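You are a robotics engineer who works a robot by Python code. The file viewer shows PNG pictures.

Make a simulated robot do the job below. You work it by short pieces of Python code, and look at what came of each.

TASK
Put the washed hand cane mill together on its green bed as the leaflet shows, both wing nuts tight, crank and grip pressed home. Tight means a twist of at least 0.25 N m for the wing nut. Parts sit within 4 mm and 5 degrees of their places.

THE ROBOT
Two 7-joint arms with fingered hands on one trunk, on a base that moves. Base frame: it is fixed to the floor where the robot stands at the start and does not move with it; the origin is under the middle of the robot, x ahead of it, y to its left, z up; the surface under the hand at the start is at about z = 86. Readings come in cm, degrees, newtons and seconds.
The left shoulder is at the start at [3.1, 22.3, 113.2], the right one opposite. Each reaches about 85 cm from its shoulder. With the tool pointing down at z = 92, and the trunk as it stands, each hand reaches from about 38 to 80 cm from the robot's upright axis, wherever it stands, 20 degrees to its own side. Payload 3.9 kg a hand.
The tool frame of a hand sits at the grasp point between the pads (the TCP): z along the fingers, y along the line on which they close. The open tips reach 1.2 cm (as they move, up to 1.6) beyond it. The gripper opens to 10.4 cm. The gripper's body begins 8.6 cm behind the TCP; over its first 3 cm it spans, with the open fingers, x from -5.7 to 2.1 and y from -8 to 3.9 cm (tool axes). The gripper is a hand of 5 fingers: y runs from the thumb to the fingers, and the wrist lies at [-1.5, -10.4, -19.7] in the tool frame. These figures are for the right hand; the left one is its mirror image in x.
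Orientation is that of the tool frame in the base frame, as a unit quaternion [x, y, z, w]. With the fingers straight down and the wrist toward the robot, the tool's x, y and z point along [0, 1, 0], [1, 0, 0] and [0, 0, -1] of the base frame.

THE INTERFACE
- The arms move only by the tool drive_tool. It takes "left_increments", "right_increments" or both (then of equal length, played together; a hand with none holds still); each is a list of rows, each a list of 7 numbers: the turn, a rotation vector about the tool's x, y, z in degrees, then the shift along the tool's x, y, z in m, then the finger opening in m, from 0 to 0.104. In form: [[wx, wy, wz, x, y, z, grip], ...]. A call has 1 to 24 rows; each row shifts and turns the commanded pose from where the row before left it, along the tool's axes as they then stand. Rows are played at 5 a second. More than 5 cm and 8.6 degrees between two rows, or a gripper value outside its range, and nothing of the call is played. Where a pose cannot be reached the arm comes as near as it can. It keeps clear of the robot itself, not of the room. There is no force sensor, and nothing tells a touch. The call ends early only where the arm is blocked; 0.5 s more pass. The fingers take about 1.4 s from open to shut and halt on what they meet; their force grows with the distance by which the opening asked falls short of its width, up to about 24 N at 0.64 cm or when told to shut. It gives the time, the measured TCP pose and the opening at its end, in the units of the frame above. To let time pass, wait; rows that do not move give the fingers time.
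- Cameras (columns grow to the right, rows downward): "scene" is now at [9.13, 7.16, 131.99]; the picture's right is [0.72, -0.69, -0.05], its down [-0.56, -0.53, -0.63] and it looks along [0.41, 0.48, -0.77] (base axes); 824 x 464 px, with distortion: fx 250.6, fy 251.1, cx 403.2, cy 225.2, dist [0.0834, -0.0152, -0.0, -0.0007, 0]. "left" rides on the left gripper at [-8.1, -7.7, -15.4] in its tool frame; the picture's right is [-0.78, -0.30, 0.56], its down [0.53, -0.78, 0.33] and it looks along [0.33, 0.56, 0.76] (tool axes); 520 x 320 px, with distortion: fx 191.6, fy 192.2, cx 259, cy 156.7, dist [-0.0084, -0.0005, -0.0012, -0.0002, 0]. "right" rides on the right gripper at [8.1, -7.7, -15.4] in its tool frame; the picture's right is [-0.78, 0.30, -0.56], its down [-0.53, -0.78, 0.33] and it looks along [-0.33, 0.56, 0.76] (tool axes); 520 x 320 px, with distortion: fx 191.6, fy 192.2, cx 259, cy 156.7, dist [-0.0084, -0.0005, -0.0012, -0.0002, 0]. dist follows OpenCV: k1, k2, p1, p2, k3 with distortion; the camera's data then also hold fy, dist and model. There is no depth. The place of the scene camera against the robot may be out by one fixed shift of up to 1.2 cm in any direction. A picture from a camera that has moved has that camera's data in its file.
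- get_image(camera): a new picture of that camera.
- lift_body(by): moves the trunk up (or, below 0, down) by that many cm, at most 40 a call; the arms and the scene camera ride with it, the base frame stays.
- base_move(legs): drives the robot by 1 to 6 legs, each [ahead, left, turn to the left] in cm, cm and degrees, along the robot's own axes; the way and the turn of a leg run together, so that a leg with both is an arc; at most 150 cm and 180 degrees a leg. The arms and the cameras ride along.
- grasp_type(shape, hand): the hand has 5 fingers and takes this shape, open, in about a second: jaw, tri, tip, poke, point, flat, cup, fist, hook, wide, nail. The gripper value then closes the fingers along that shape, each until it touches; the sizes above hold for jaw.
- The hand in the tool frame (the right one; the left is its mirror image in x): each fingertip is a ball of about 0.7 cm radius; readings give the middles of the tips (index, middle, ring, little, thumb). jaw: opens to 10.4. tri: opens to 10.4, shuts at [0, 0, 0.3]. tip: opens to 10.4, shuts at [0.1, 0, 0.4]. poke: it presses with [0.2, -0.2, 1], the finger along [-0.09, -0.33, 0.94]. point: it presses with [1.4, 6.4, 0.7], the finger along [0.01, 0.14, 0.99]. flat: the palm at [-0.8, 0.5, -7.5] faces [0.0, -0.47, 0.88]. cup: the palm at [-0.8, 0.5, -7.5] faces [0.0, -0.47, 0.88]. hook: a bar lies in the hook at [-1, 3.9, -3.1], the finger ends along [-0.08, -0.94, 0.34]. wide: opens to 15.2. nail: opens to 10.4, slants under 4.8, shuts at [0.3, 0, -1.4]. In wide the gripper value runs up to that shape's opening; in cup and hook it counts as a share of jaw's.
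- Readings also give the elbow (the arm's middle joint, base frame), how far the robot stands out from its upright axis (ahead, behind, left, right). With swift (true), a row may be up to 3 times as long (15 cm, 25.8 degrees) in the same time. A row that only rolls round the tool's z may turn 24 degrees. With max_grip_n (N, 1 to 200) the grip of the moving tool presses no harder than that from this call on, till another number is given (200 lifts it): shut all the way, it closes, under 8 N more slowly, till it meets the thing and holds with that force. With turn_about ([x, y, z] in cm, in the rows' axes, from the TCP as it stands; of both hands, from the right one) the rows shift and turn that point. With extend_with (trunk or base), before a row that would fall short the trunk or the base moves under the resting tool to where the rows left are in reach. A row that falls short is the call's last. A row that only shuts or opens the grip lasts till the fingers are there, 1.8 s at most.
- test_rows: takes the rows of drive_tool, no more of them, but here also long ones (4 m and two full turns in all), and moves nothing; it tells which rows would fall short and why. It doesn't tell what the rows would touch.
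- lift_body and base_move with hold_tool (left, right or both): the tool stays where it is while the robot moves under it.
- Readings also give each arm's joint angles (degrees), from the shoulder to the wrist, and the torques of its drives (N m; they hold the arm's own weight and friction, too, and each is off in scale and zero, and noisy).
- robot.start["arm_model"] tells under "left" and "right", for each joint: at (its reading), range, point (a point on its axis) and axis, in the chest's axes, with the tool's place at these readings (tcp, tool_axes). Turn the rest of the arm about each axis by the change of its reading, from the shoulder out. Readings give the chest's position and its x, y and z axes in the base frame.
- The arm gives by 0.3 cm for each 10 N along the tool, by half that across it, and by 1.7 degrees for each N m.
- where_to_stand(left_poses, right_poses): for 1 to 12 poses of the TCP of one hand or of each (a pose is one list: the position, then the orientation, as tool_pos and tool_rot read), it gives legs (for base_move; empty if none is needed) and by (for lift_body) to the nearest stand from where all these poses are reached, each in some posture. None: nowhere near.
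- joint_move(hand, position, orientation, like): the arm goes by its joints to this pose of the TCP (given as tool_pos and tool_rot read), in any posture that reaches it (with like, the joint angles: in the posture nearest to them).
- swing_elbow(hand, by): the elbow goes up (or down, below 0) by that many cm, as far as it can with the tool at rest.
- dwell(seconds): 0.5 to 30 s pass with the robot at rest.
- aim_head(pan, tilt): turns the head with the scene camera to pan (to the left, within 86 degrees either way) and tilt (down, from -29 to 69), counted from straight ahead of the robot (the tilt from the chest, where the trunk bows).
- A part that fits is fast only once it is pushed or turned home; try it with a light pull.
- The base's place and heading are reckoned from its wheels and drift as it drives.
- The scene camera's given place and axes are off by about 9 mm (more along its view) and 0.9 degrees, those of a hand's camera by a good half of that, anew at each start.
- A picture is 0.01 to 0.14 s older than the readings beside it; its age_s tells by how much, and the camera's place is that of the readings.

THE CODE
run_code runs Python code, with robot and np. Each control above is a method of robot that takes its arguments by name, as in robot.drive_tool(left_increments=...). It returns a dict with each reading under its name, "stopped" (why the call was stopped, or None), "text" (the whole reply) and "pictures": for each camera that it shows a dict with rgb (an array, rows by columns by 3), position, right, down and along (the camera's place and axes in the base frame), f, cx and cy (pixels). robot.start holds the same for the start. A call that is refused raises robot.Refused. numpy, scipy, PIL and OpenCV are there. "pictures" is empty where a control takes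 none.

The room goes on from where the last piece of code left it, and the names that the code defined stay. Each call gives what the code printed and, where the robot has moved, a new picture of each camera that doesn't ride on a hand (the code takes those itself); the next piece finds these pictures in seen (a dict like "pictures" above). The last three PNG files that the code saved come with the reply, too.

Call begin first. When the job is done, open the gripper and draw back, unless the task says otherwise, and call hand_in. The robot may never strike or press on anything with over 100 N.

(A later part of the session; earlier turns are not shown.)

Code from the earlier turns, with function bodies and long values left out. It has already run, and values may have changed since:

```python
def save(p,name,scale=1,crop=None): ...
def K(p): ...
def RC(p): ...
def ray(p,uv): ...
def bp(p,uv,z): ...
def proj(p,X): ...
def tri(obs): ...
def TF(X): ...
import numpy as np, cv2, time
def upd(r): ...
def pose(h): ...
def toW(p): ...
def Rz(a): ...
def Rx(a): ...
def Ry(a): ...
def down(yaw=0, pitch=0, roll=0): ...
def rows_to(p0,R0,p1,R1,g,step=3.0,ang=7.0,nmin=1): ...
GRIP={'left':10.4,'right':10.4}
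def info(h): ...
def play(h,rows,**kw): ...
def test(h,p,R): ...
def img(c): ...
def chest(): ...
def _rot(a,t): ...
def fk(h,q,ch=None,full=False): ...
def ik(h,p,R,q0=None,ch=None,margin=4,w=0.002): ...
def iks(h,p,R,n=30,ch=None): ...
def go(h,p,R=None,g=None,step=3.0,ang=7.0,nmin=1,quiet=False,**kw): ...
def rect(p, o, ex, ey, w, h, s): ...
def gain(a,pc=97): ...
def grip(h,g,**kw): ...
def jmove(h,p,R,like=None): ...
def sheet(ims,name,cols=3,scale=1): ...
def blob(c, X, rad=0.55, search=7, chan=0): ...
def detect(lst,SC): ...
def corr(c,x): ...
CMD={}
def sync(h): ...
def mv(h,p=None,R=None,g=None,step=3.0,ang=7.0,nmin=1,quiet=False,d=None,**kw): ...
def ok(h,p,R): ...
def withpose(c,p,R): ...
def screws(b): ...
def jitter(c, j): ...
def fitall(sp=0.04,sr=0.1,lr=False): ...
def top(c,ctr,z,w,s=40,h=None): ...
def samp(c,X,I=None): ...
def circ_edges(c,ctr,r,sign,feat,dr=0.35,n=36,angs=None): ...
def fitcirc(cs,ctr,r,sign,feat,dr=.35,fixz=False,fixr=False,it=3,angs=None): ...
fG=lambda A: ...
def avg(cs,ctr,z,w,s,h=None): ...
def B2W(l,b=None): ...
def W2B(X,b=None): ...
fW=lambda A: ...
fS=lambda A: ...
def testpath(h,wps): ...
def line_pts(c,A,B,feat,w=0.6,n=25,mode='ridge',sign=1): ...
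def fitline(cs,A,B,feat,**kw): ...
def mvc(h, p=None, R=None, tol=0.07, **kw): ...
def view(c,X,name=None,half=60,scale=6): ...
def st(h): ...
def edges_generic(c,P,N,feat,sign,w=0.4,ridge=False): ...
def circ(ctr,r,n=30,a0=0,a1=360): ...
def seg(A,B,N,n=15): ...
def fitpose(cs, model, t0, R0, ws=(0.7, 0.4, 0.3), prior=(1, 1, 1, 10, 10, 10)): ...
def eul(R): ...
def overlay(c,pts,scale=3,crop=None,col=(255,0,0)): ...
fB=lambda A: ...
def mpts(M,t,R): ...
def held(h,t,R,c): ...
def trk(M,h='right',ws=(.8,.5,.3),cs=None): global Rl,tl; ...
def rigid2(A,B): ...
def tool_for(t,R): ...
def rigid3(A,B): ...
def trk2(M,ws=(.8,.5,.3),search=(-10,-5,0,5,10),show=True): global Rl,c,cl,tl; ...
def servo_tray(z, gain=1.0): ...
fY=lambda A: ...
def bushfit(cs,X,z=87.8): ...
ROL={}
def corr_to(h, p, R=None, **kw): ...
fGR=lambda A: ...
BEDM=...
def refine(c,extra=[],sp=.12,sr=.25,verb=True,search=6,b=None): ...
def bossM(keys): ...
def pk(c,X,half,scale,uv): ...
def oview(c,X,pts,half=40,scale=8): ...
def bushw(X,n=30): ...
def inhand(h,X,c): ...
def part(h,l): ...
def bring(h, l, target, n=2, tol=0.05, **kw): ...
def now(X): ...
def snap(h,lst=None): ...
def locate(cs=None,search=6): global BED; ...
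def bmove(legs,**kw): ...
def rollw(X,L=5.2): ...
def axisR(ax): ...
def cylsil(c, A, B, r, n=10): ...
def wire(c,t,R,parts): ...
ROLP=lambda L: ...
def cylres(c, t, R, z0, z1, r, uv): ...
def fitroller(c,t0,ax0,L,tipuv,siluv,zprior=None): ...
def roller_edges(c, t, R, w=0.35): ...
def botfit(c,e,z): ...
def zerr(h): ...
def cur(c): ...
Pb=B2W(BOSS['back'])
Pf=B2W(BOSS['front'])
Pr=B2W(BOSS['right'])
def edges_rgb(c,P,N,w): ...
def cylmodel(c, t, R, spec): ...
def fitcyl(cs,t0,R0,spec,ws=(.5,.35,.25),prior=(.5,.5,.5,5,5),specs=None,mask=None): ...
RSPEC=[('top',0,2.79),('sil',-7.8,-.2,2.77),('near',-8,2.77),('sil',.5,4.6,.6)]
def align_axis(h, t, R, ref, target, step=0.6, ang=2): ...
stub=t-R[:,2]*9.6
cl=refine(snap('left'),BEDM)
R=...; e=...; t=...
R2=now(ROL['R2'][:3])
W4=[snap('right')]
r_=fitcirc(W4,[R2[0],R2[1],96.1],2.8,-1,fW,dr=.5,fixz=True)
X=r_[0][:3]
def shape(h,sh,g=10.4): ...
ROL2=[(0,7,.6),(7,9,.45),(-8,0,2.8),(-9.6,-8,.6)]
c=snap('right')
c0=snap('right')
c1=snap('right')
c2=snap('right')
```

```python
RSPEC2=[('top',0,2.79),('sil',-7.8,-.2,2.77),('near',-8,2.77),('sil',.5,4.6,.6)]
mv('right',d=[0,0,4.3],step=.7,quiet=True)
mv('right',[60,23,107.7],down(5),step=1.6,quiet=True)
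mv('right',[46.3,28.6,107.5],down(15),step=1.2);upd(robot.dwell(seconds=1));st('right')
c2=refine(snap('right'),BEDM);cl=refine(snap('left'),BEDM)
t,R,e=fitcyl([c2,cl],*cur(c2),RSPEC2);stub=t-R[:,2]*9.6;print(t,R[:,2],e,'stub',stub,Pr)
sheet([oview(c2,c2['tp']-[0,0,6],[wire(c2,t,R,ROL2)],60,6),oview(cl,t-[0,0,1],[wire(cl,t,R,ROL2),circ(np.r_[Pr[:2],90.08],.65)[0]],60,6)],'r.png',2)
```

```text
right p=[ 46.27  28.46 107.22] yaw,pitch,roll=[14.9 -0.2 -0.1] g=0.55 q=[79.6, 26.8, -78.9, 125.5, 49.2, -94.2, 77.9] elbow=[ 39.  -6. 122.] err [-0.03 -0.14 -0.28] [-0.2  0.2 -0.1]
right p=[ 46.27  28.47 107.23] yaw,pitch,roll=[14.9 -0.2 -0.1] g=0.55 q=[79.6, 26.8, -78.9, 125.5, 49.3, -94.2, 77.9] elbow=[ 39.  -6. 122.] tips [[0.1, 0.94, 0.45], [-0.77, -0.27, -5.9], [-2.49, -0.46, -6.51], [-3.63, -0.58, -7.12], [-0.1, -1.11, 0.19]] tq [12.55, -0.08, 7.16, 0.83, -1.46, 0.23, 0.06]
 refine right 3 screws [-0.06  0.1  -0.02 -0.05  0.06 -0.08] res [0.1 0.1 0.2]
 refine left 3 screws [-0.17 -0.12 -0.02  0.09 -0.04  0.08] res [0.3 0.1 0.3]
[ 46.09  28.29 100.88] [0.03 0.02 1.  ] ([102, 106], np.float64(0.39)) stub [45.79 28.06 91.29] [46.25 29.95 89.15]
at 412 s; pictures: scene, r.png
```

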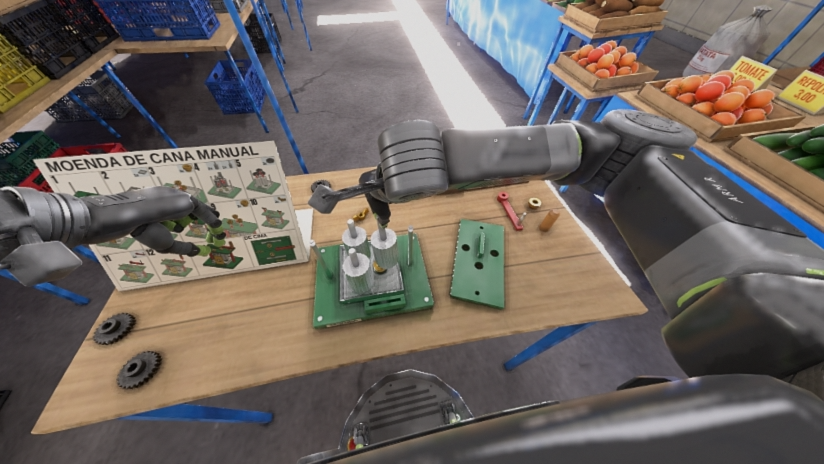

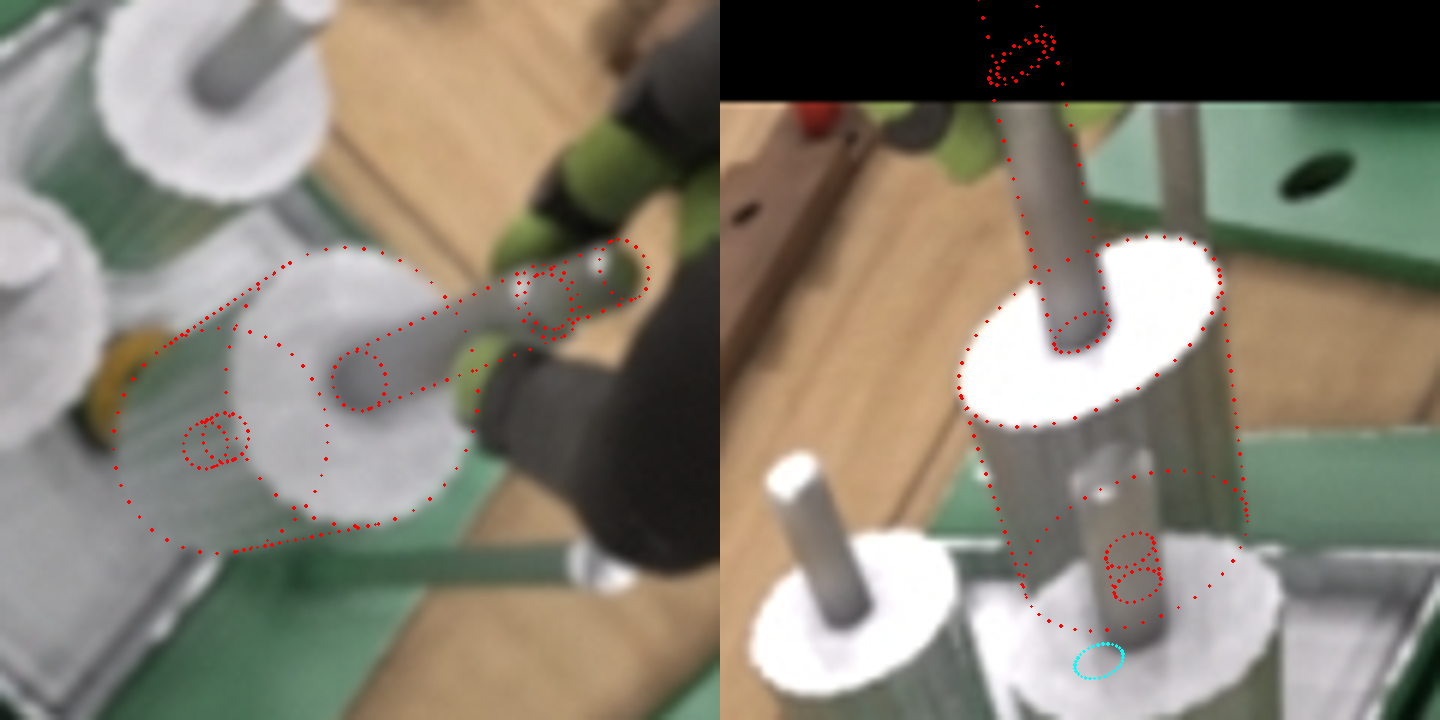

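```python
tl,Rl=held('right',t,R,c2)
align_axis('right',t,R,stub,np.r_[Pr[:2]+[0,-.15],90.6],step=.4)
c2=refine(snap('right'),BEDM);cl=refine(snap('left'),BEDM)
SP=[RSPEC2,[('top',0,2.79),('sil',-3,-.2,2.77),('sil',.5,4.6,.6)]]
t,R,e=fitcyl([c2,cl],*cur(c2),None,specs=SP);stub=t-R[:,2]*9.6;print(t,R[:,2],e,'stub',stub,Pr)
sheet([oview(c2,c2['tp']-[0,0,6],[wire(c2,t,R,ROL2),circ(np.r_[Pr[:2],90.08],1.6)[0]],60,6),oview(cl,t-[0,0,1],[wire(cl,t,R,ROL2),circ(np.r_[Pr[:2],90.08],.65)[0]],60,6)],'r.png',2)
```

```text
right p=[ 46.24  29.93 106.58] yaw,pitch,roll=[14.8  2.   0.9] g=0.56 q=[78.3, 25.2, -80.1, 125.6, 45.3, -93.5, 80.0] elbow=[ 39.  -5. 121.] err [-0.01 -0.03 -0.25] [ 0.   0.1 -0.2]
 refine right 3 screws [-0.19 -0.07 -0.04 -0.07 -0.06 -0.32] res [0.1 0.9 0.4]
 refine left 3 screws [-0.15 -0.13 -0.03  0.11 -0.    0.08] res [0.3 0.1 0.3]
[ 46.2   29.88 100.13] [-0.01 -0.    1.  ] ([101, 66], np.float64(0.46)) stub [46.27 29.93 90.53] [46.25 29.95 89.15]
at 414 s; pictures: scene, r.png
```

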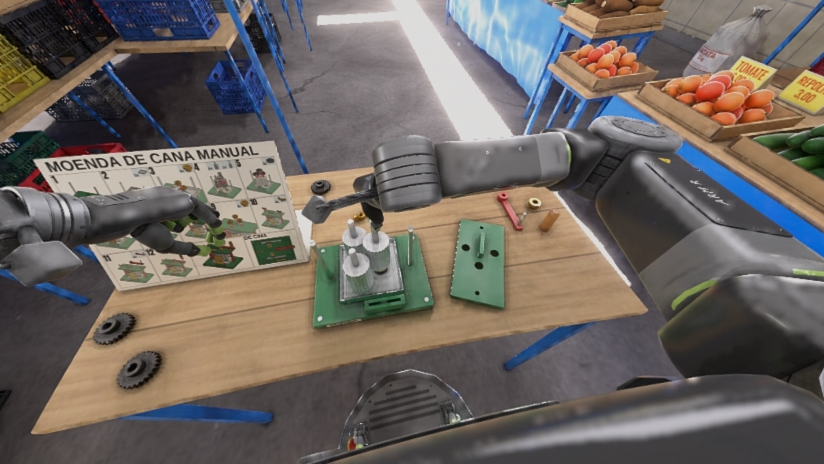

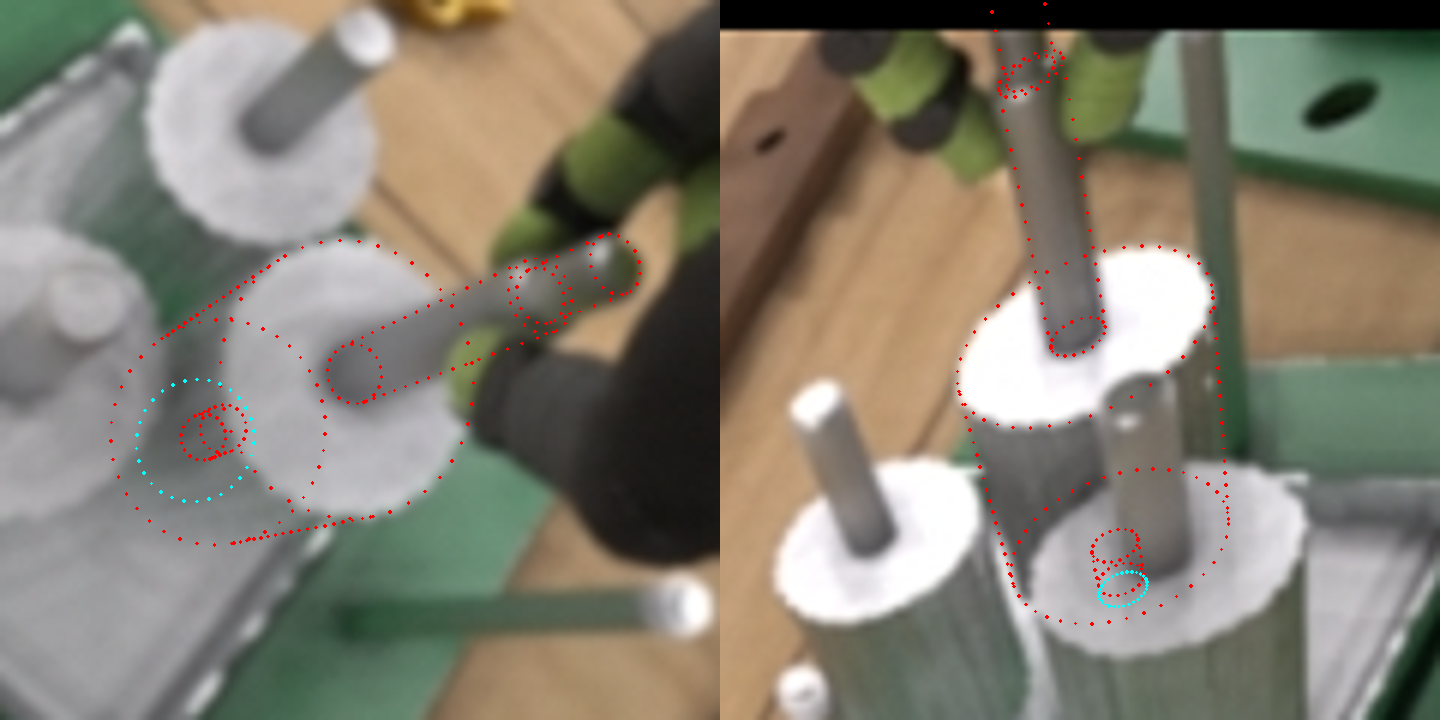

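```python
mv('right',d=[0,0,-1.0],step=.25);st('right')
if zerr('right')<-0.1:
    mv('right',d=[0,0,-1.15],step=.3);st('right')
    c2=refine(snap('right'),BEDM);cl=refine(snap('left'),BEDM)
    t,R,e=fitcyl([c2,cl],np.r_[Pr[:2],98.2],np.eye(3),None,specs=SP);print(t,R[:,2],e)
```

```text
right p=[ 46.29  29.84 105.59] yaw,pitch,roll=[14.8  2.   0.9] g=0.56 q=[77.2, 25.3, -81.1, 125.6, 43.7, -92.9, 80.1] elbow=[ 39.  -5. 120.] err [ 0.04 -0.11 -0.24] [ 0.   0.1 -0.2]
right p=[ 46.29  29.84 105.59] yaw,pitch,roll=[14.8  2.   0.9] g=0.56 q=[77.2, 25.3, -81.1, 125.6, 43.7, -92.9, 80.1] elbow=[ 39.  -5. 120.] tips [[0.1, 0.94, 0.45], [-0.77, -0.27, -5.9], [-2.49, -0.46, -6.51], [-3.63, -0.58, -7.12], [0.05, -1.17, 0.35]] tq [12.13, -0.03, 7.07, 1.48, -1.63, 0.26, 0.12]
right p=[ 46.31  29.93 104.55] yaw,pitch,roll=[14.8  2.   0.9] g=0.56 q=[76.4, 25.6, -82.9, 125.3, 41.9, -91.6, 80.8] elbow=[ 38.  -5. 120.] err [ 0.06 -0.03 -0.13] [ 0.   0.1 -0.2]
right p=[ 46.31  29.93 104.55] yaw,pitch,roll=[14.8  2.   0.9] g=0.56 q=[76.4, 25.6, -82.9, 125.3, 41.9, -91.6, 80.8] elbow=[ 38.  -5. 120.] tips [[0.1, 0.94, 0.45], [-0.84, -0.22, -5.89], [-2.49, -0.46, -6.51], [-3.63, -0.58, -7.12], [0.41, -1.25, 0.27]] tq [11.87, -0.78, 6.95, 1.62, -1.46, 0.23, 0.11]
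 refine right 2 screws [-0.03  0.1  -0.04  0.04  0.06 -0.01] res [0.1 0.2]
 refine left 3 screws [-0.15 -0.13 -0.03  0.09 -0.    0.07] res [0.4 0.1 0.3]
[46.2  30.01 98.13] [ 0.03 -0.01  1.  ] ([96, 64], np.float64(0.46))
at 416 s; pictures: scene
```

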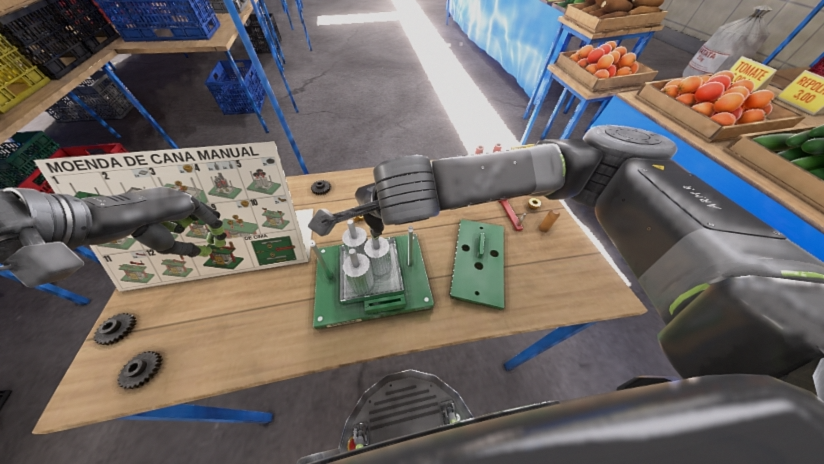

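```python
mv('right',d=[0,0,-.1],quiet=True)
grip('right',3.0)
mv('right',d=[0,0,7],step=1.5)
c=refine(snap('right'),BEDM);cl=refine(snap('left'),BEDM)
t,R,e=fitcyl([c,cl],np.r_[Pr[:2],98.2],np.eye(3),None,specs=SP);print(t,R[:,2],e)
mv('right',[50,8,113],down(35,5),g=.5)
G=[]
mv('left',[42,70,108],down(-10,0),g=5)
mv('left',[40,82,104],down(0,0));snap('left',G)
mv('left',[43,92,100],down(0,0));snap('left',G)
mv('left',[44,88,98],down(-20,10));snap('left',G)
sheet(G,'l.png',2,1.5)
```

```text
right p=[ 46.23  29.86 111.49] yaw,pitch,roll=[14.8  2.   0.9] g=3.13 q=[83.4, 24.4, -75.8, 125.2, 52.5, -96.5, 79.1] elbow=[ 39.  -4. 124.] err [-0.02 -0.1  -0.09] [ 0.   0.1 -0.2]
 refine right 3 screws [-0.05 -0.01  0.03  0.14  0.17 -0.15] res [0.  0.2 0.1]
 refine left 3 screws [-0.1  -0.1  -0.02  0.05  0.06 -0.02] res [0.4 0.1 0.4]
[46.31 29.84 97.91] [0.01 0.04 1.  ] ([104, 62], np.float64(0.44))
right p=[ 49.95   8.   112.82] yaw,pitch,roll=[35.   5.1 -0.2] g=0.42 q=[74.9, 69.7, -63.2, 124.1, 78.5, -63.6, 20.5] elbow=[ 22. -23. 124.] err [-0.05 -0.   -0.18] [-0.1 -0.2 -0. ]
left p=[ 41.87  70.2  108.23] yaw,pitch,roll=[-9.9 -0.   0. ] g=4.93 q=[70.1, 102.6, -69.8, 127.1, 82.5, -52.5, 19.0] elbow=[  3.  84. 129.] err [-0.13  0.2   0.23] [0.  0.  0.1]
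left p=[ 39.96  81.74 104.17] yaw,pitch,roll=[0.2 0.1 0.1] g=4.93 q=[65.8, 110.0, -77.8, 113.9, 89.0, -39.9, 6.5] elbow=[  0.  84. 130.] err [-0.04 -0.26  0.17] [ 0.1 -0.1  0.2]
left p=[ 43.01  91.88 100.13] yaw,pitch,roll=[ 0.2  0.1 -0.1] g=4.93 q=[66.4, 100.4, -83.3, 87.8, 108.1, -37.9, -21.0] elbow=[  5.  85. 128.] err [ 0.01 -0.12  0.13] [-0.1 -0.1  0.2]
left p=[43.98 87.89 98.01] yaw,pitch,roll=[-19.9  10.3   0.1] g=4.93 q=[74.0, 99.2, -97.0, 85.4, 141.4, -35.4, -66.5] elbow=[  5.  85. 127.] err [-0.02 -0.11  0.01] [ 0.  -0.3  0.2]
at 430 s; pictures: scene, l.png
```

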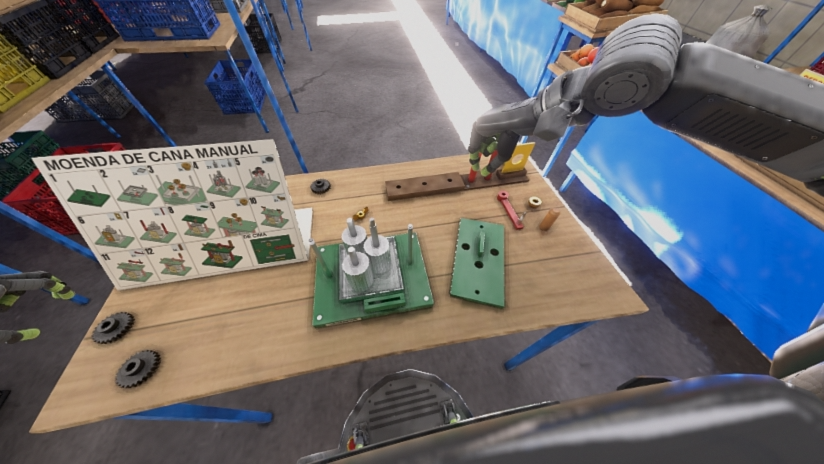

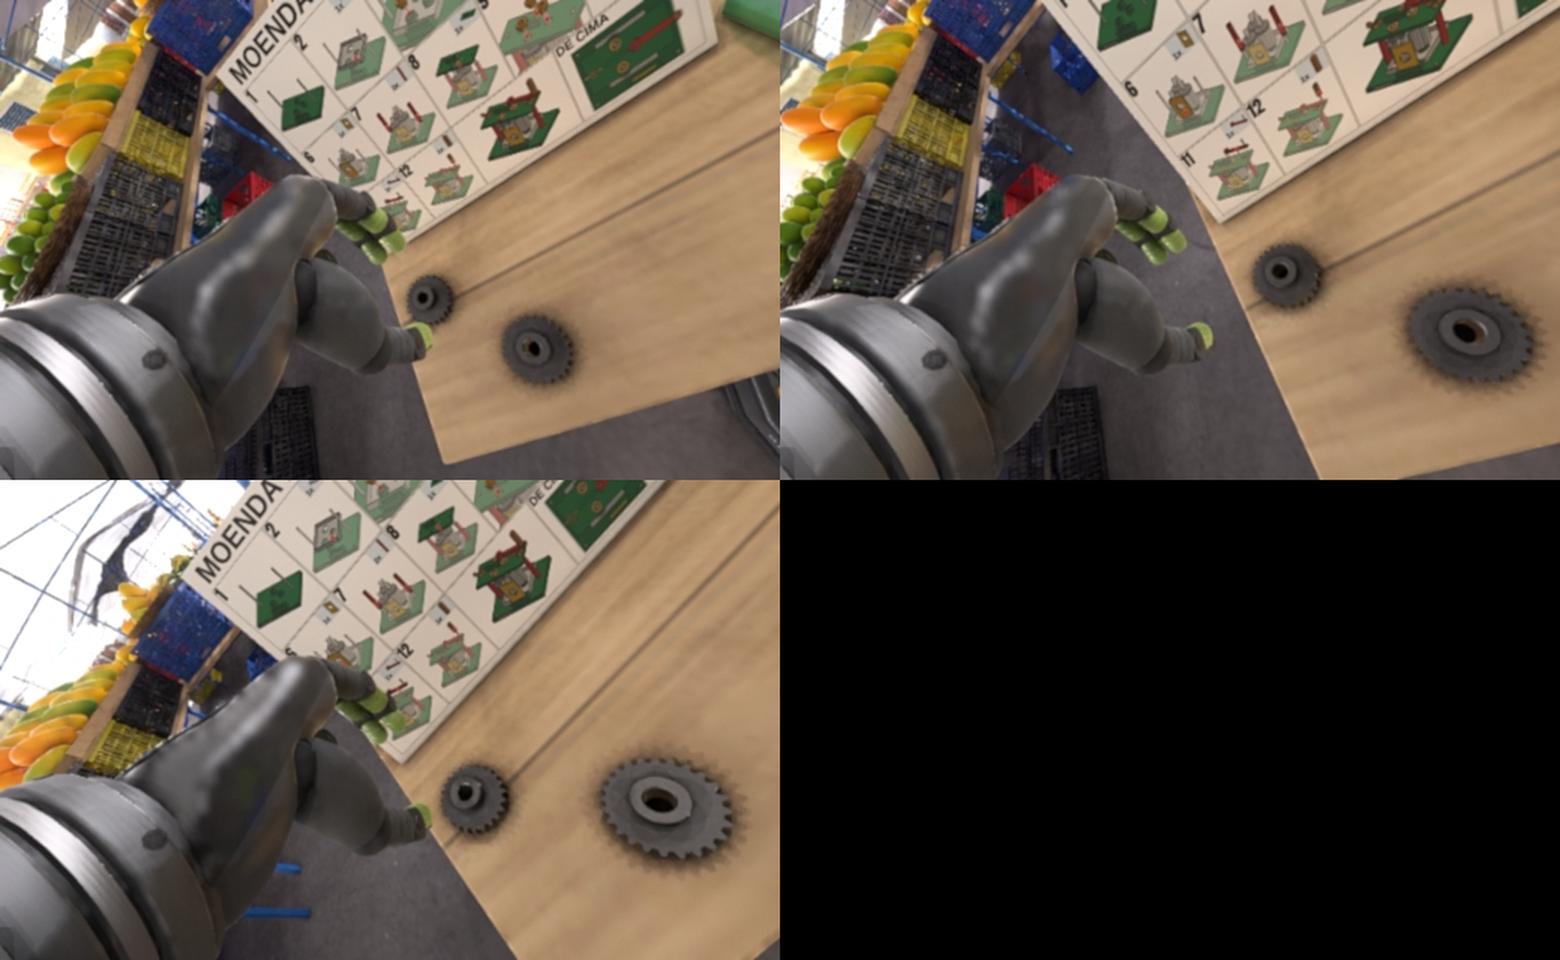

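```python
fI=lambda A:A.mean(2)
GP={}
for n,uvs in [('G2',[(533/1.5,348/1.5),((1468-780)/1.5,330/1.5),(660/1.5,(800-480)/1.5)]),('G1',[(423/1.5,297/1.5),((1280-780)/1.5,270/1.5),(464/1.5,(793-480)/1.5)])]:
    X,e=tri(list(zip(G,uvs)));print(n,X,np.round(e,1).tolist())
    a=fitcirc(G,X,.68,1,fI,dr=.3);b=fitcirc(G,a[0][:3],1.3,-1,fI,dr=.3);d=fitcirc(G,a[0][:3]-[0,0,1],3.0,1,fY,dr=.5);print(a,b,d);GP[n]=a[0]
sheet([gain(top(k,GP['G2'],z,8,60)) for z in (GP['G2'][2],GP['G2'][2]-1) for k in G],'l.png',3)
```

```text
G2 [35.06 78.49 87.56] [[-0.2, -0.6], [0.8, 0.8], [-0.3, 0.1]]
(array([35.08, 78.64, 88.14,  0.74]), np.float64(0.03879564236056743)) (array([35.09, 78.54, 87.86,  1.43]), np.float64(0.023570745087037714)) (array([35.07, 78.5 , 86.44,  3.16]), np.float64(0.061661488783771645))
G1 [44.89 87.07 87.55] [[-0.1, -0.2], [-0.3, 0.5], [0.5, -0.4]]
(array([44.74, 87.04, 87.97,  0.69]), np.float64(0.0384303046046216)) (array([44.76, 87.02, 87.97,  1.41]), np.float64(0.025901731998875466)) (array([44.73, 86.98, 86.53,  3.14]), np.float64(0.06433123988094769))
at 430 s; pictures: l.png
```

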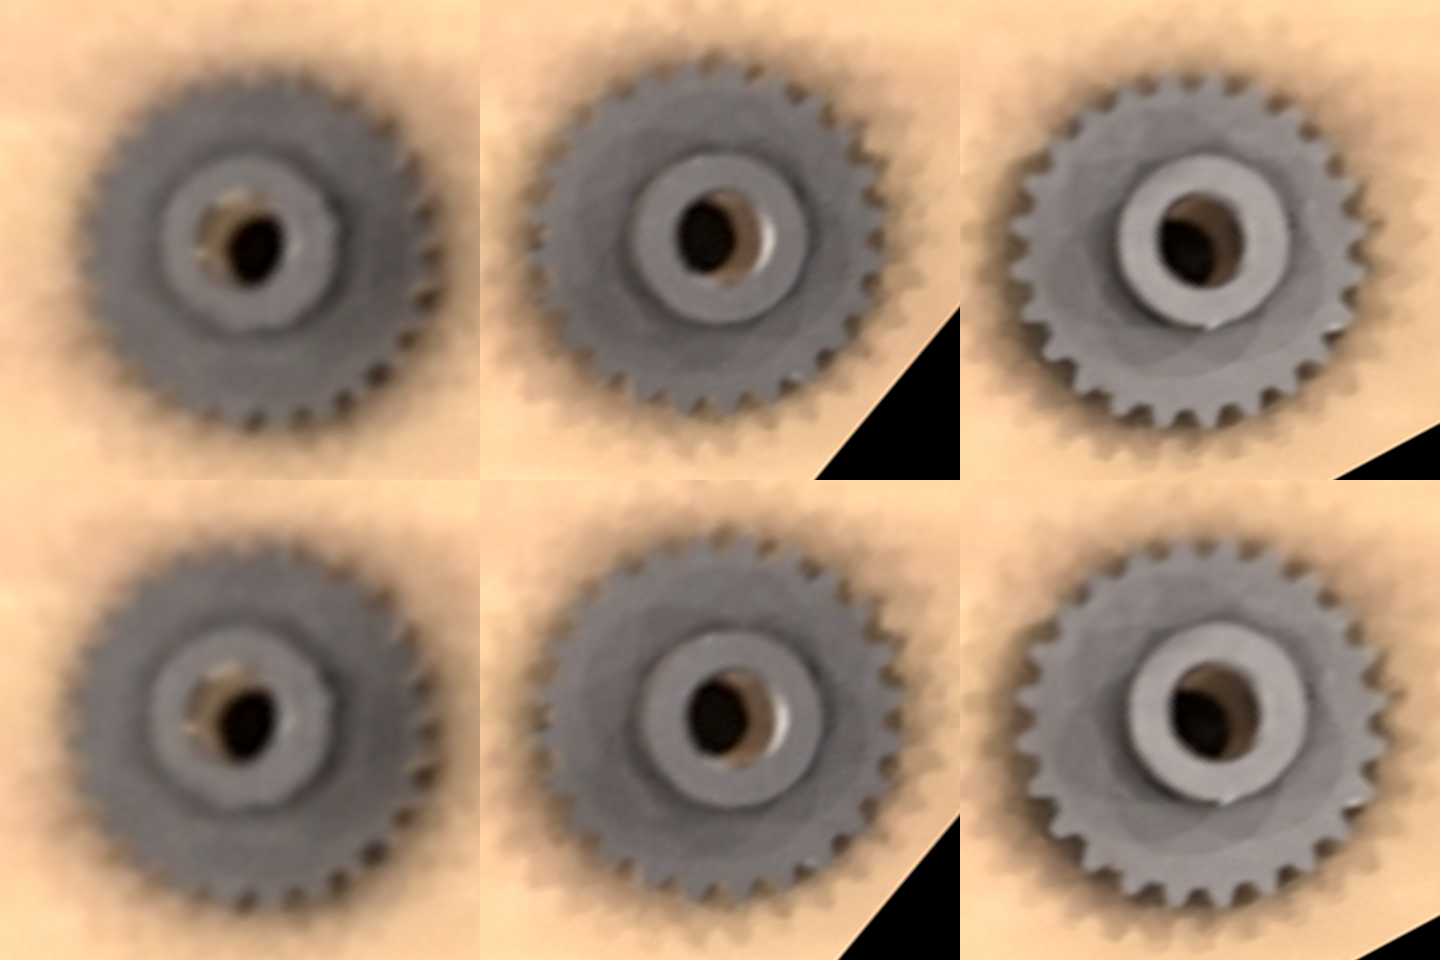

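```python
GSPEC=[('top',0,1.41),('top',0,.72),('far',-1.1,3.03),('near',-1.6,3.08)]
def gearw(X,R=np.eye(3)): return np.concatenate([circ([0,0,z],r,n)[0] for z,r,n in[(0,1.41,24),(0,.68,14),(-1.1,3.15,48),(-2,3.15,48)]])@R.T+X
def gearfit(cs,X,z=87.92):
    b=fitcirc(cs,np.r_[X[:2],z],1.41,-1,fI,dr=.35,fixz=True);print(b);return b[0][:3]
mv('left',[37,80,98],down(20,0),g=4.2)
X=np.array([35.08,78.55,87.92])
mv('left',[X[0],X[1],92],down(20));c=snap('left');X=gearfit([c],X)
bring('left',np.zeros(3),np.r_[X[:2],88.05],step=1.0)
c=snap('left');X=gearfit([c],X);st('left')
save(oview(c,X,[gearw(X)],50,7),'l.png')
```

```text
left p=[37.04 79.75 98.01] yaw,pitch,roll=[20.1  0.2 -0.3] g=4.09 q=[61.0, 110.4, -87.7, 125.3, 47.6, -37.9, 60.0] elbow=[  0.  83. 131.] err [ 0.04 -0.25  0.01] [-0.2 -0.3  0.1]
left p=[35.19 78.53 92.14] yaw,pitch,roll=[20.   0.3 -0.1] g=4.09 q=[62.4, 106.8, -101.2, 125.0, 27.0, -34.5, 76.6] elbow=[  1.  84. 130.] err [ 0.11 -0.02  0.14] [-0.  -0.3 -0. ]
(array([35.25, 78.78, 87.92,  1.41]), np.float64(0.016716984248933753))
at [35.28 78.7  88.28] off [ 0.02 -0.07  0.23]
(array([35.33, 78.77, 87.92,  1.41]), np.float64(0.012948721463737156))
left p=[35.28 78.7  88.28] yaw,pitch,roll=[20.   0.8 -0.1] g=4.13 q=[63.6, 101.8, -109.0, 120.3, 14.8, -32.5, 87.6] elbow=[  3.  84. 129.] tips [[-0.73, 2.81, 0.43], [0.89, 2.71, 0.29], [2.45, -0.77, -5.64], [3.67, -0.71, -6.18], [0.05, -2.91, 0.35]] tq [0.41, 4.92, 1.86, 0.88, 0.3, -0.1, -0.07]
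at 436 s; pictures: scene, l.png
```

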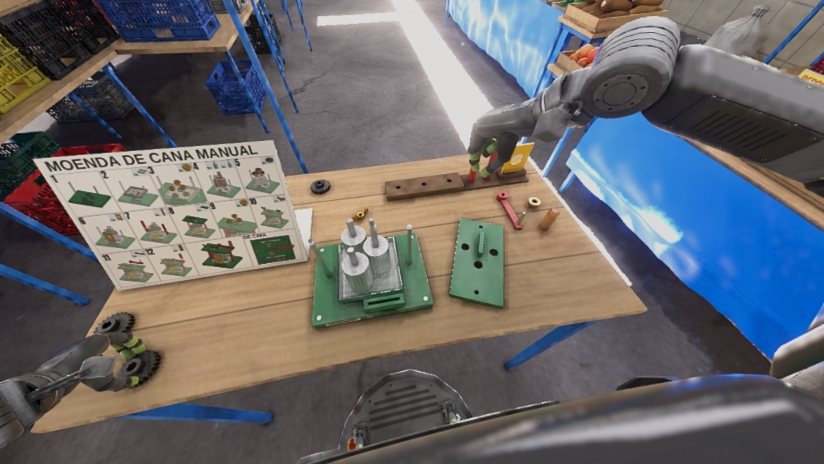

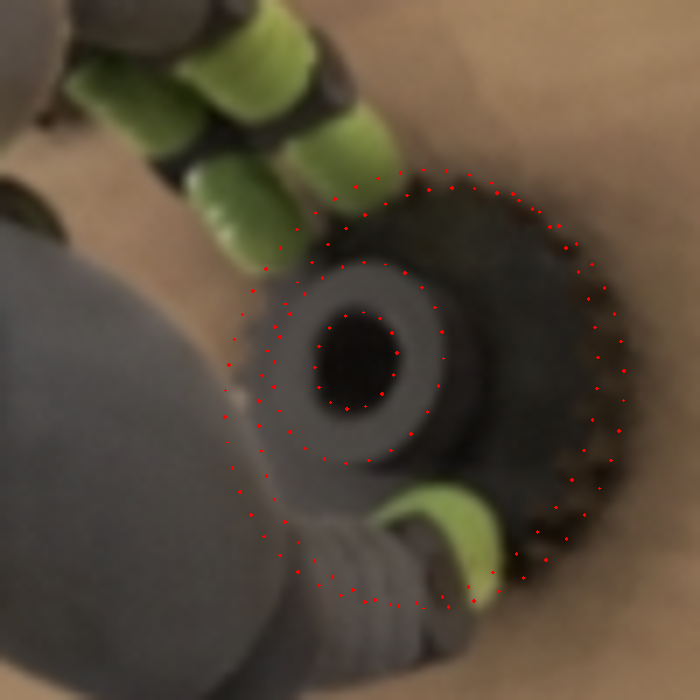

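```python
print(CMD['left'][0])
mv('left',np.r_[CMD['left'][0][:2],88.3]);st('left')
grip('left',0,max_grip_n=12);st('left');c0=snap('left')
mv('left',d=[0,0,3],step=.6);c1=snap('left');st('left')
sheet([view(k,k['tp'],half=45,scale=7) for k in(c0,c1)],'l.png',2)
```

```text
[35.11 78.87 87.66]
left p=[35.16 78.82 88.31] yaw,pitch,roll=[20.1  0.2 -0.3] g=4.11 q=[63.3, 102.1, -108.3, 120.5, 16.2, -32.5, 86.5] elbow=[  4.  84. 129.] err [ 0.05 -0.04  0.01] [-0.2 -0.3  0.1]
left p=[35.16 78.82 88.31] yaw,pitch,roll=[20.1  0.2 -0.3] g=4.11 q=[63.3, 102.1, -108.3, 120.5, 16.2, -32.5, 86.5] elbow=[  4.  84. 129.] tips [[-0.73, 2.81, 0.43], [0.78, 2.96, 0.52], [2.45, -0.77, -5.64], [3.67, -0.71, -6.18], [0.05, -2.91, 0.35]] tq [2.24, 6.11, 6.0, 1.09, -0.36, 0.18, -0.01]
left p=[35.14 78.83 88.36] yaw,pitch,roll=[20.1  0.2 -0.3] g=3.24 q=[63.2, 102.1, -108.2, 120.5, 16.4, -32.5, 86.4] elbow=[  4.  84. 129.] tips [[-0.88, 2.4, 0.44], [0.92, 2.71, 0.5], [2.42, -0.7, -6.14], [3.6, -0.78, -6.76], [0.09, -2.83, 0.41]] tq [3.5, 6.43, 5.01, 1.33, -0.31, 0.04, -0.01]
left p=[35.14 78.81 91.41] yaw,pitch,roll=[20.   0.4 -0.2] g=1.69 q=[61.5, 105.9, -101.7, 123.7, 25.1, -33.5, 78.4] elbow=[  2.  84. 130.] err [ 0.03 -0.06  0.11] [-0.1 -0.4 -0. ]
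left p=[35.14 78.81 91.41] yaw,pitch,roll=[20.   0.4 -0.2] g=1.69 q=[61.5, 105.9, -101.7, 123.7, 25.1, -33.5, 78.4] elbow=[  2.  84. 130.] tips [[-0.94, 1.43, 0.45], [0.83, 1.49, 0.31], [2.54, -0.61, -5.83], [3.59, -0.8, -6.4], [-0.01, -1.3, 0.12]] tq [1.86, 5.86, 5.8, 0.84, -0.47, 0.25, -0.02]
at 440 s; pictures: scene, l.png
```

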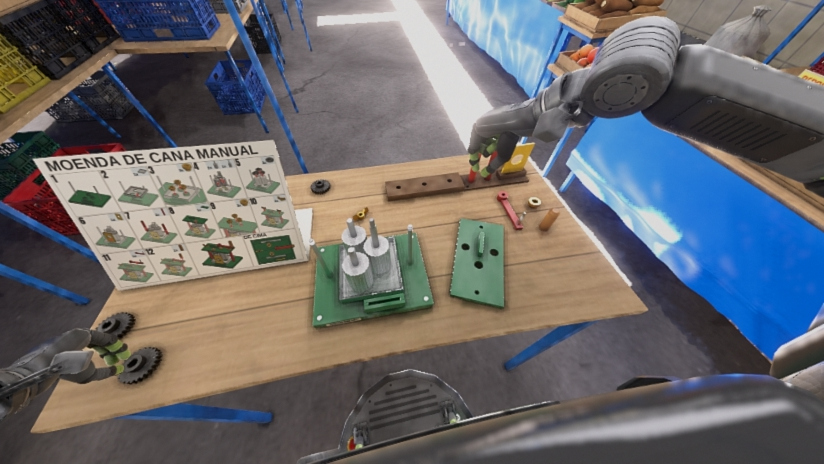

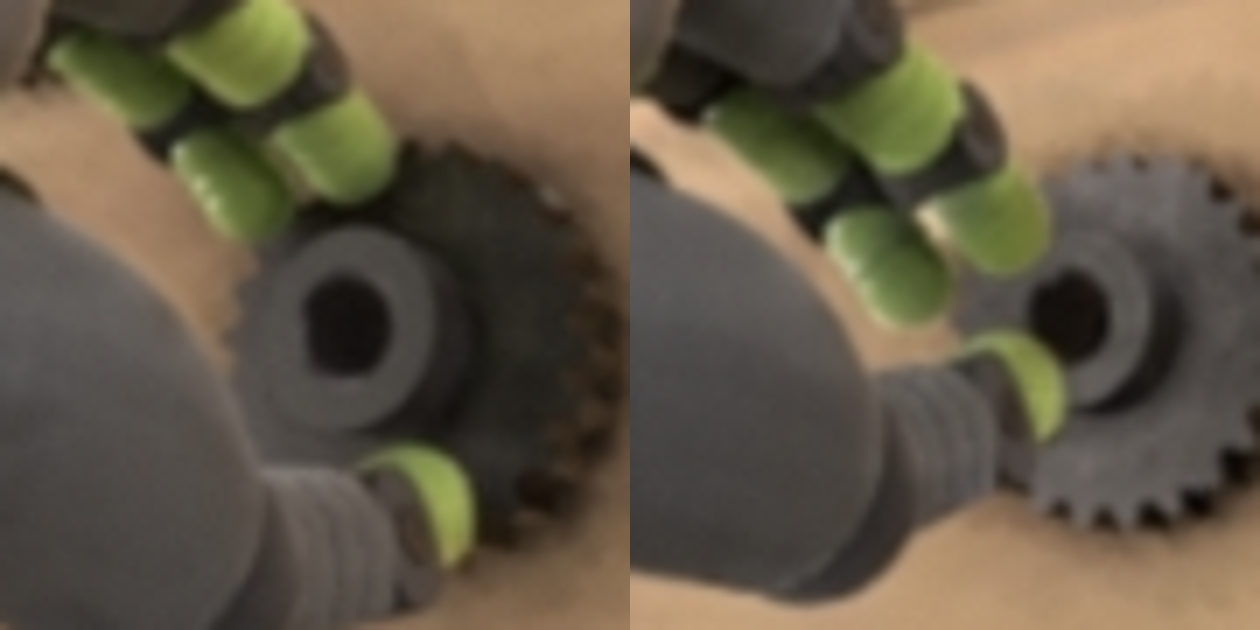

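```python
grip('left',3.5);c=snap('left');X=gearfit([c],[35.2,78.75],88.1)
bring('left',np.zeros(3),np.r_[X[:2],89.3],step=1.0)
mv('left',d=[0,0,88.5-pose('left')[0][2]],step=.4);st('left')
grip('left',0,max_grip_n=14);st('left');c0=snap('left')
sheet([view(k,k['tp'],half=45,scale=7) for k in(c,c0)],'l.png',2)
```

```text
(array([35.81, 78.71, 88.1 ,  1.4 ]), np.float64(0.0232913302939326))
at [35.8  78.8  89.38] off [-0.01  0.09  0.08]
left p=[35.8  78.65 88.41] yaw,pitch,roll=[20.   0.4 -0.2] g=3.31 q=[62.1, 101.1, -106.4, 119.8, 17.7, -32.7, 85.7] elbow=[  4.  84. 128.] err [ 0.01 -0.24  0.09] [-0.1 -0.4 -0. ]
left p=[35.8  78.65 88.41] yaw,pitch,roll=[20.   0.4 -0.2] g=3.31 q=[62.1, 101.1, -106.4, 119.8, 17.7, -32.7, 85.7] elbow=[  4.  84. 128.] tips [[-0.87, 2.45, 0.39], [0.94, 2.48, 0.49], [2.52, -0.69, -5.5], [3.64, -0.85, -6.18], [0.03, -2.56, 0.39]] tq [2.69, 6.44, 4.92, 1.13, -0.37, 0.03, 0.09]
left p=[35.76 78.62 88.42] yaw,pitch,roll=[20.   0.4 -0.2] g=2.45 q=[62.1, 101.2, -106.4, 119.9, 17.7, -32.7, 85.7] elbow=[  4.  84. 128.] tips [[-0.93, 2.19, 0.5], [0.98, 1.59, 0.53], [2.52, -0.69, -5.5], [3.64, -0.85, -6.18], [-0.01, -2.23, 0.34]] tq [2.03, 5.86, 4.53, 0.35, -0.23, -0.01, 0.02]
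at 444 s; pictures: scene, l.png
```

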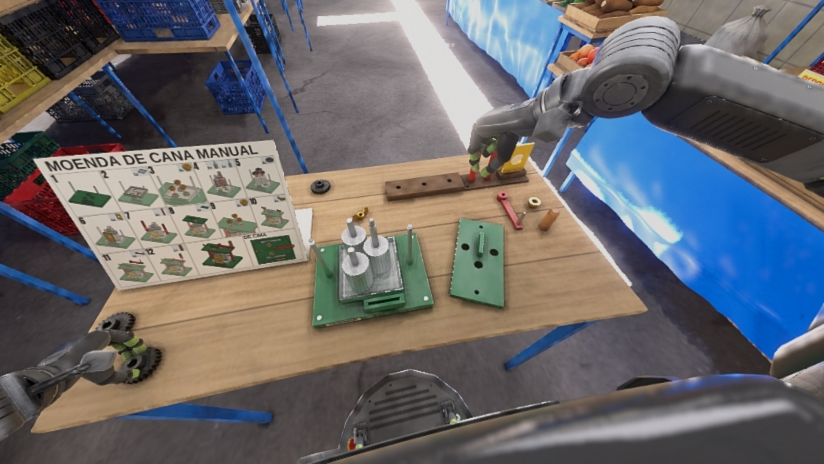

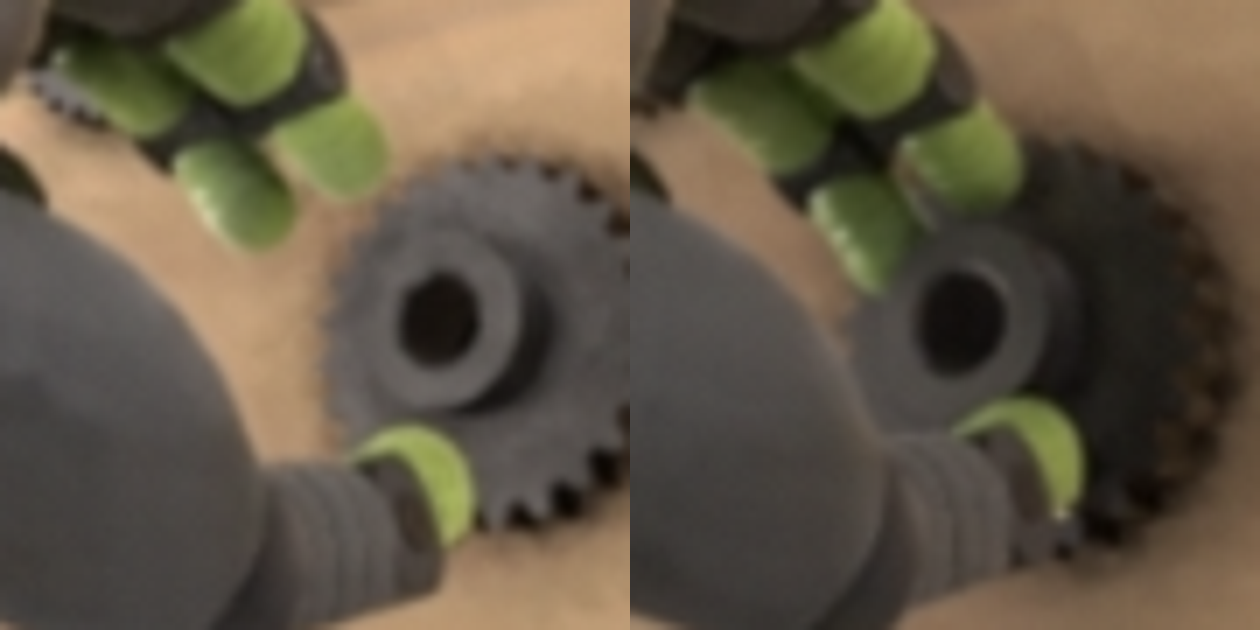

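```python
upd(robot.dwell(seconds=1.5));st('left');c0=snap('left')
mv('left',d=[0,0,.15],quiet=True);upd(robot.dwell(seconds=1.0));st('left');c1=snap('left')
mv('left',d=[0,0,1.5],step=.4,quiet=True);st('left');c2=snap('left')
sheet([view(k,k['tp'],half=45,scale=6) for k in(c0,c1,c2)],'l.png',3)
```

```text
left p=[35.8  78.71 88.33] yaw,pitch,roll=[20.   0.2 -0.2] g=2.08 q=[62.1, 101.2, -106.5, 119.9, 17.6, -32.7, 85.8] elbow=[  4.  84. 128.] tips [[-0.81, 1.69, 0.34], [0.92, 1.66, 0.32], [2.53, -0.58, -6.53], [3.55, -0.56, -7.04], [0.03, -1.9, 0.3]] tq [2.94, 5.86, 5.87, 0.24, -0.46, -0.05, -0.06]
left p=[35.83 78.77 88.51] yaw,pitch,roll=[20.   0.2 -0.2] g=2.1 q=[62.1, 101.2, -106.3, 119.9, 17.8, -32.8, 85.6] elbow=[  4.  84. 128.] tips [[-0.88, 1.53, 0.33], [0.78, 1.64, 0.34], [2.64, -0.44, -6.59], [3.68, -0.59, -7.11], [0.02, -1.81, 0.33]] tq [3.65, 5.82, 6.53, 0.57, -0.49, 0.13, 0.1]
left p=[35.75 78.78 89.98] yaw,pitch,roll=[20.   0.2 -0.2] g=2.16 q=[62.6, 103.7, -103.6, 122.0, 23.4, -33.6, 80.1] elbow=[  3.  84. 129.] tips [[-0.91, 1.64, 0.28], [0.89, 1.6, 0.33], [2.64, -0.44, -6.59], [3.68, -0.59, -7.11], [0.02, -1.81, 0.33]] tq [2.77, 6.95, 6.89, 0.61, -0.43, 0.32, 0.0]
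at 449 s; pictures: scene, l.png
```

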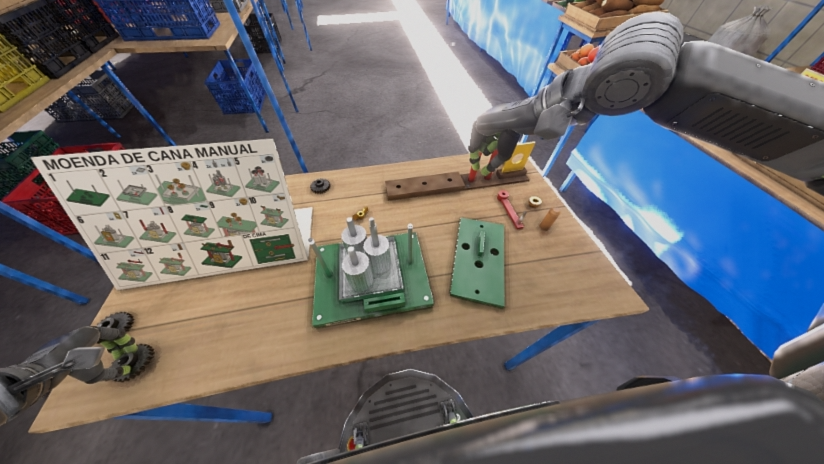

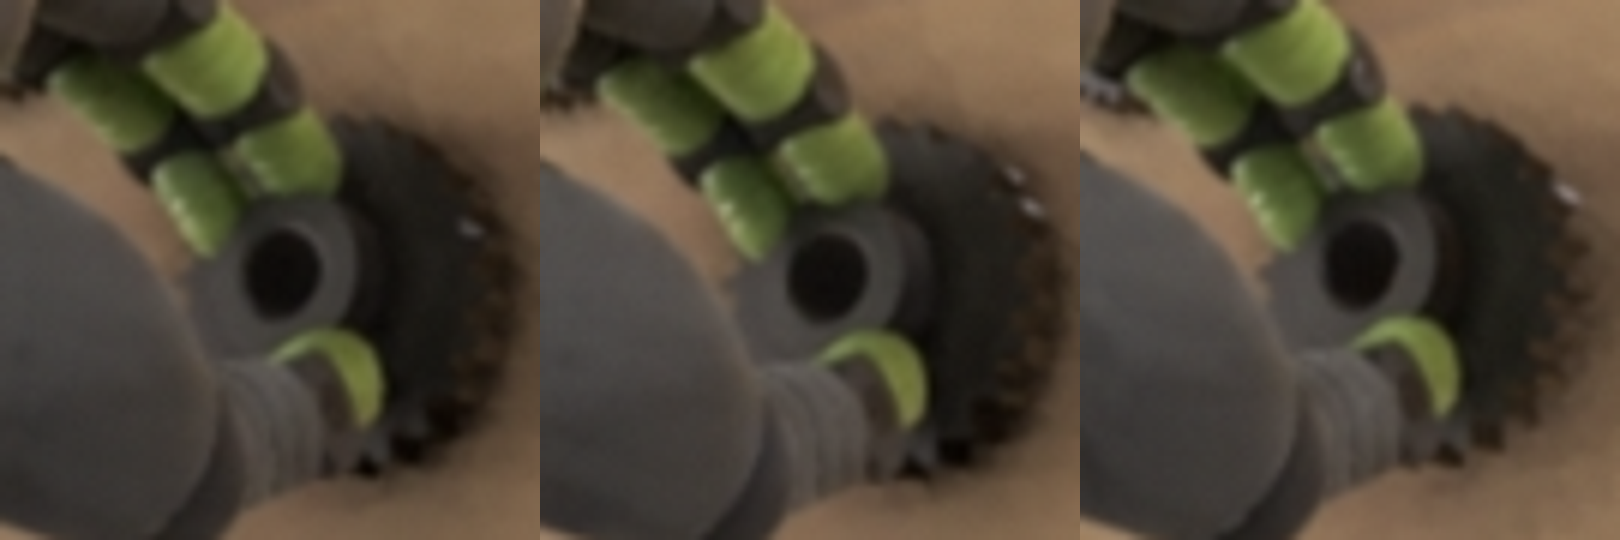

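```python
testpath('left',[([38,76,104],down(10)),([44,56,111],down(-15)),([Pb[0],Pb[1],111],down(-25)),([Pb[0],Pb[1],100.6],down(-25))])
mv('left',[38,76,104],down(10),step=2.5,quiet=True)
mv('left',[45,54,111],down(-15),step=2.5)
mv('left',[Pb[0]+1,Pb[1]+1,111],down(-25),step=2.5)
mv('left',[Pb[0],Pb[1],107.2],down(-25),step=1.5);st('left')
c=refine(snap('left'),BEDM);c2=refine(snap('right'),BEDM)
X=c['tp']-[0,0,.2]
sheet([oview(c,X,[gearw(X)],50,7),oview(c2,X-[0,0,3],[gearw(X),wire(c2,np.r_[Pb[:2],98.2],np.eye(3),[(0,5.3,.6)])],50,7)],'l.png',2)
```

```text
6 every row is in reach
left p=[ 45.13  53.92 111.1 ] yaw,pitch,roll=[-14.7  -0.1  -0.2] g=2.08 q=[70.2, 72.6, -57.8, 135.0, 69.0, -77.3, 46.2] elbow=[ 19.  83. 124.] err [ 0.13 -0.08  0.1 ] [-0.2  0.2  0.3]
left p=[ 51.24  35.4  111.2 ] yaw,pitch,roll=[-24.8   0.1  -0.4] g=2.09 q=[77.5, 34.9, -66.4, 118.9, 58.5, -86.8, 52.2] elbow=[ 36.  70. 121.] err [ 0.18 -0.17  0.2 ] [-0.4  0.1  0.2]
left p=[ 50.07  34.44 107.29] yaw,pitch,roll=[-24.8   0.1  -0.4] g=2.09 q=[73.3, 34.3, -69.3, 120.9, 52.6, -85.1, 54.9] elbow=[ 36.  69. 119.] err [ 0.01 -0.13  0.09] [-0.4  0.1  0.2]
left p=[ 50.07  34.44 107.29] yaw,pitch,roll=[-24.8   0.1  -0.4] g=2.09 q=[73.3, 34.3, -69.3, 120.9, 52.6, -85.1, 54.9] elbow=[ 36.  69. 119.] tips [[-0.76, 1.62, 0.29], [0.89, 1.6, 0.33], [2.64, -0.44, -6.59], [3.68, -0.59, -7.11], [0.12, -1.94, 0.26]] tq [14.38, -0.04, 8.35, 1.08, -0.9, 0.62, 0.08]
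 refine left 3 screws [ 0.   -0.02  0.18 -0.    0.05  0.04] res [0.1 0.1 0. ]
 refine right 2 screws [-0.2   0.15 -0.02 -0.24  0.13 -0.13] res [0.3 0.3]
at 457 s; pictures: scene, l.png
```

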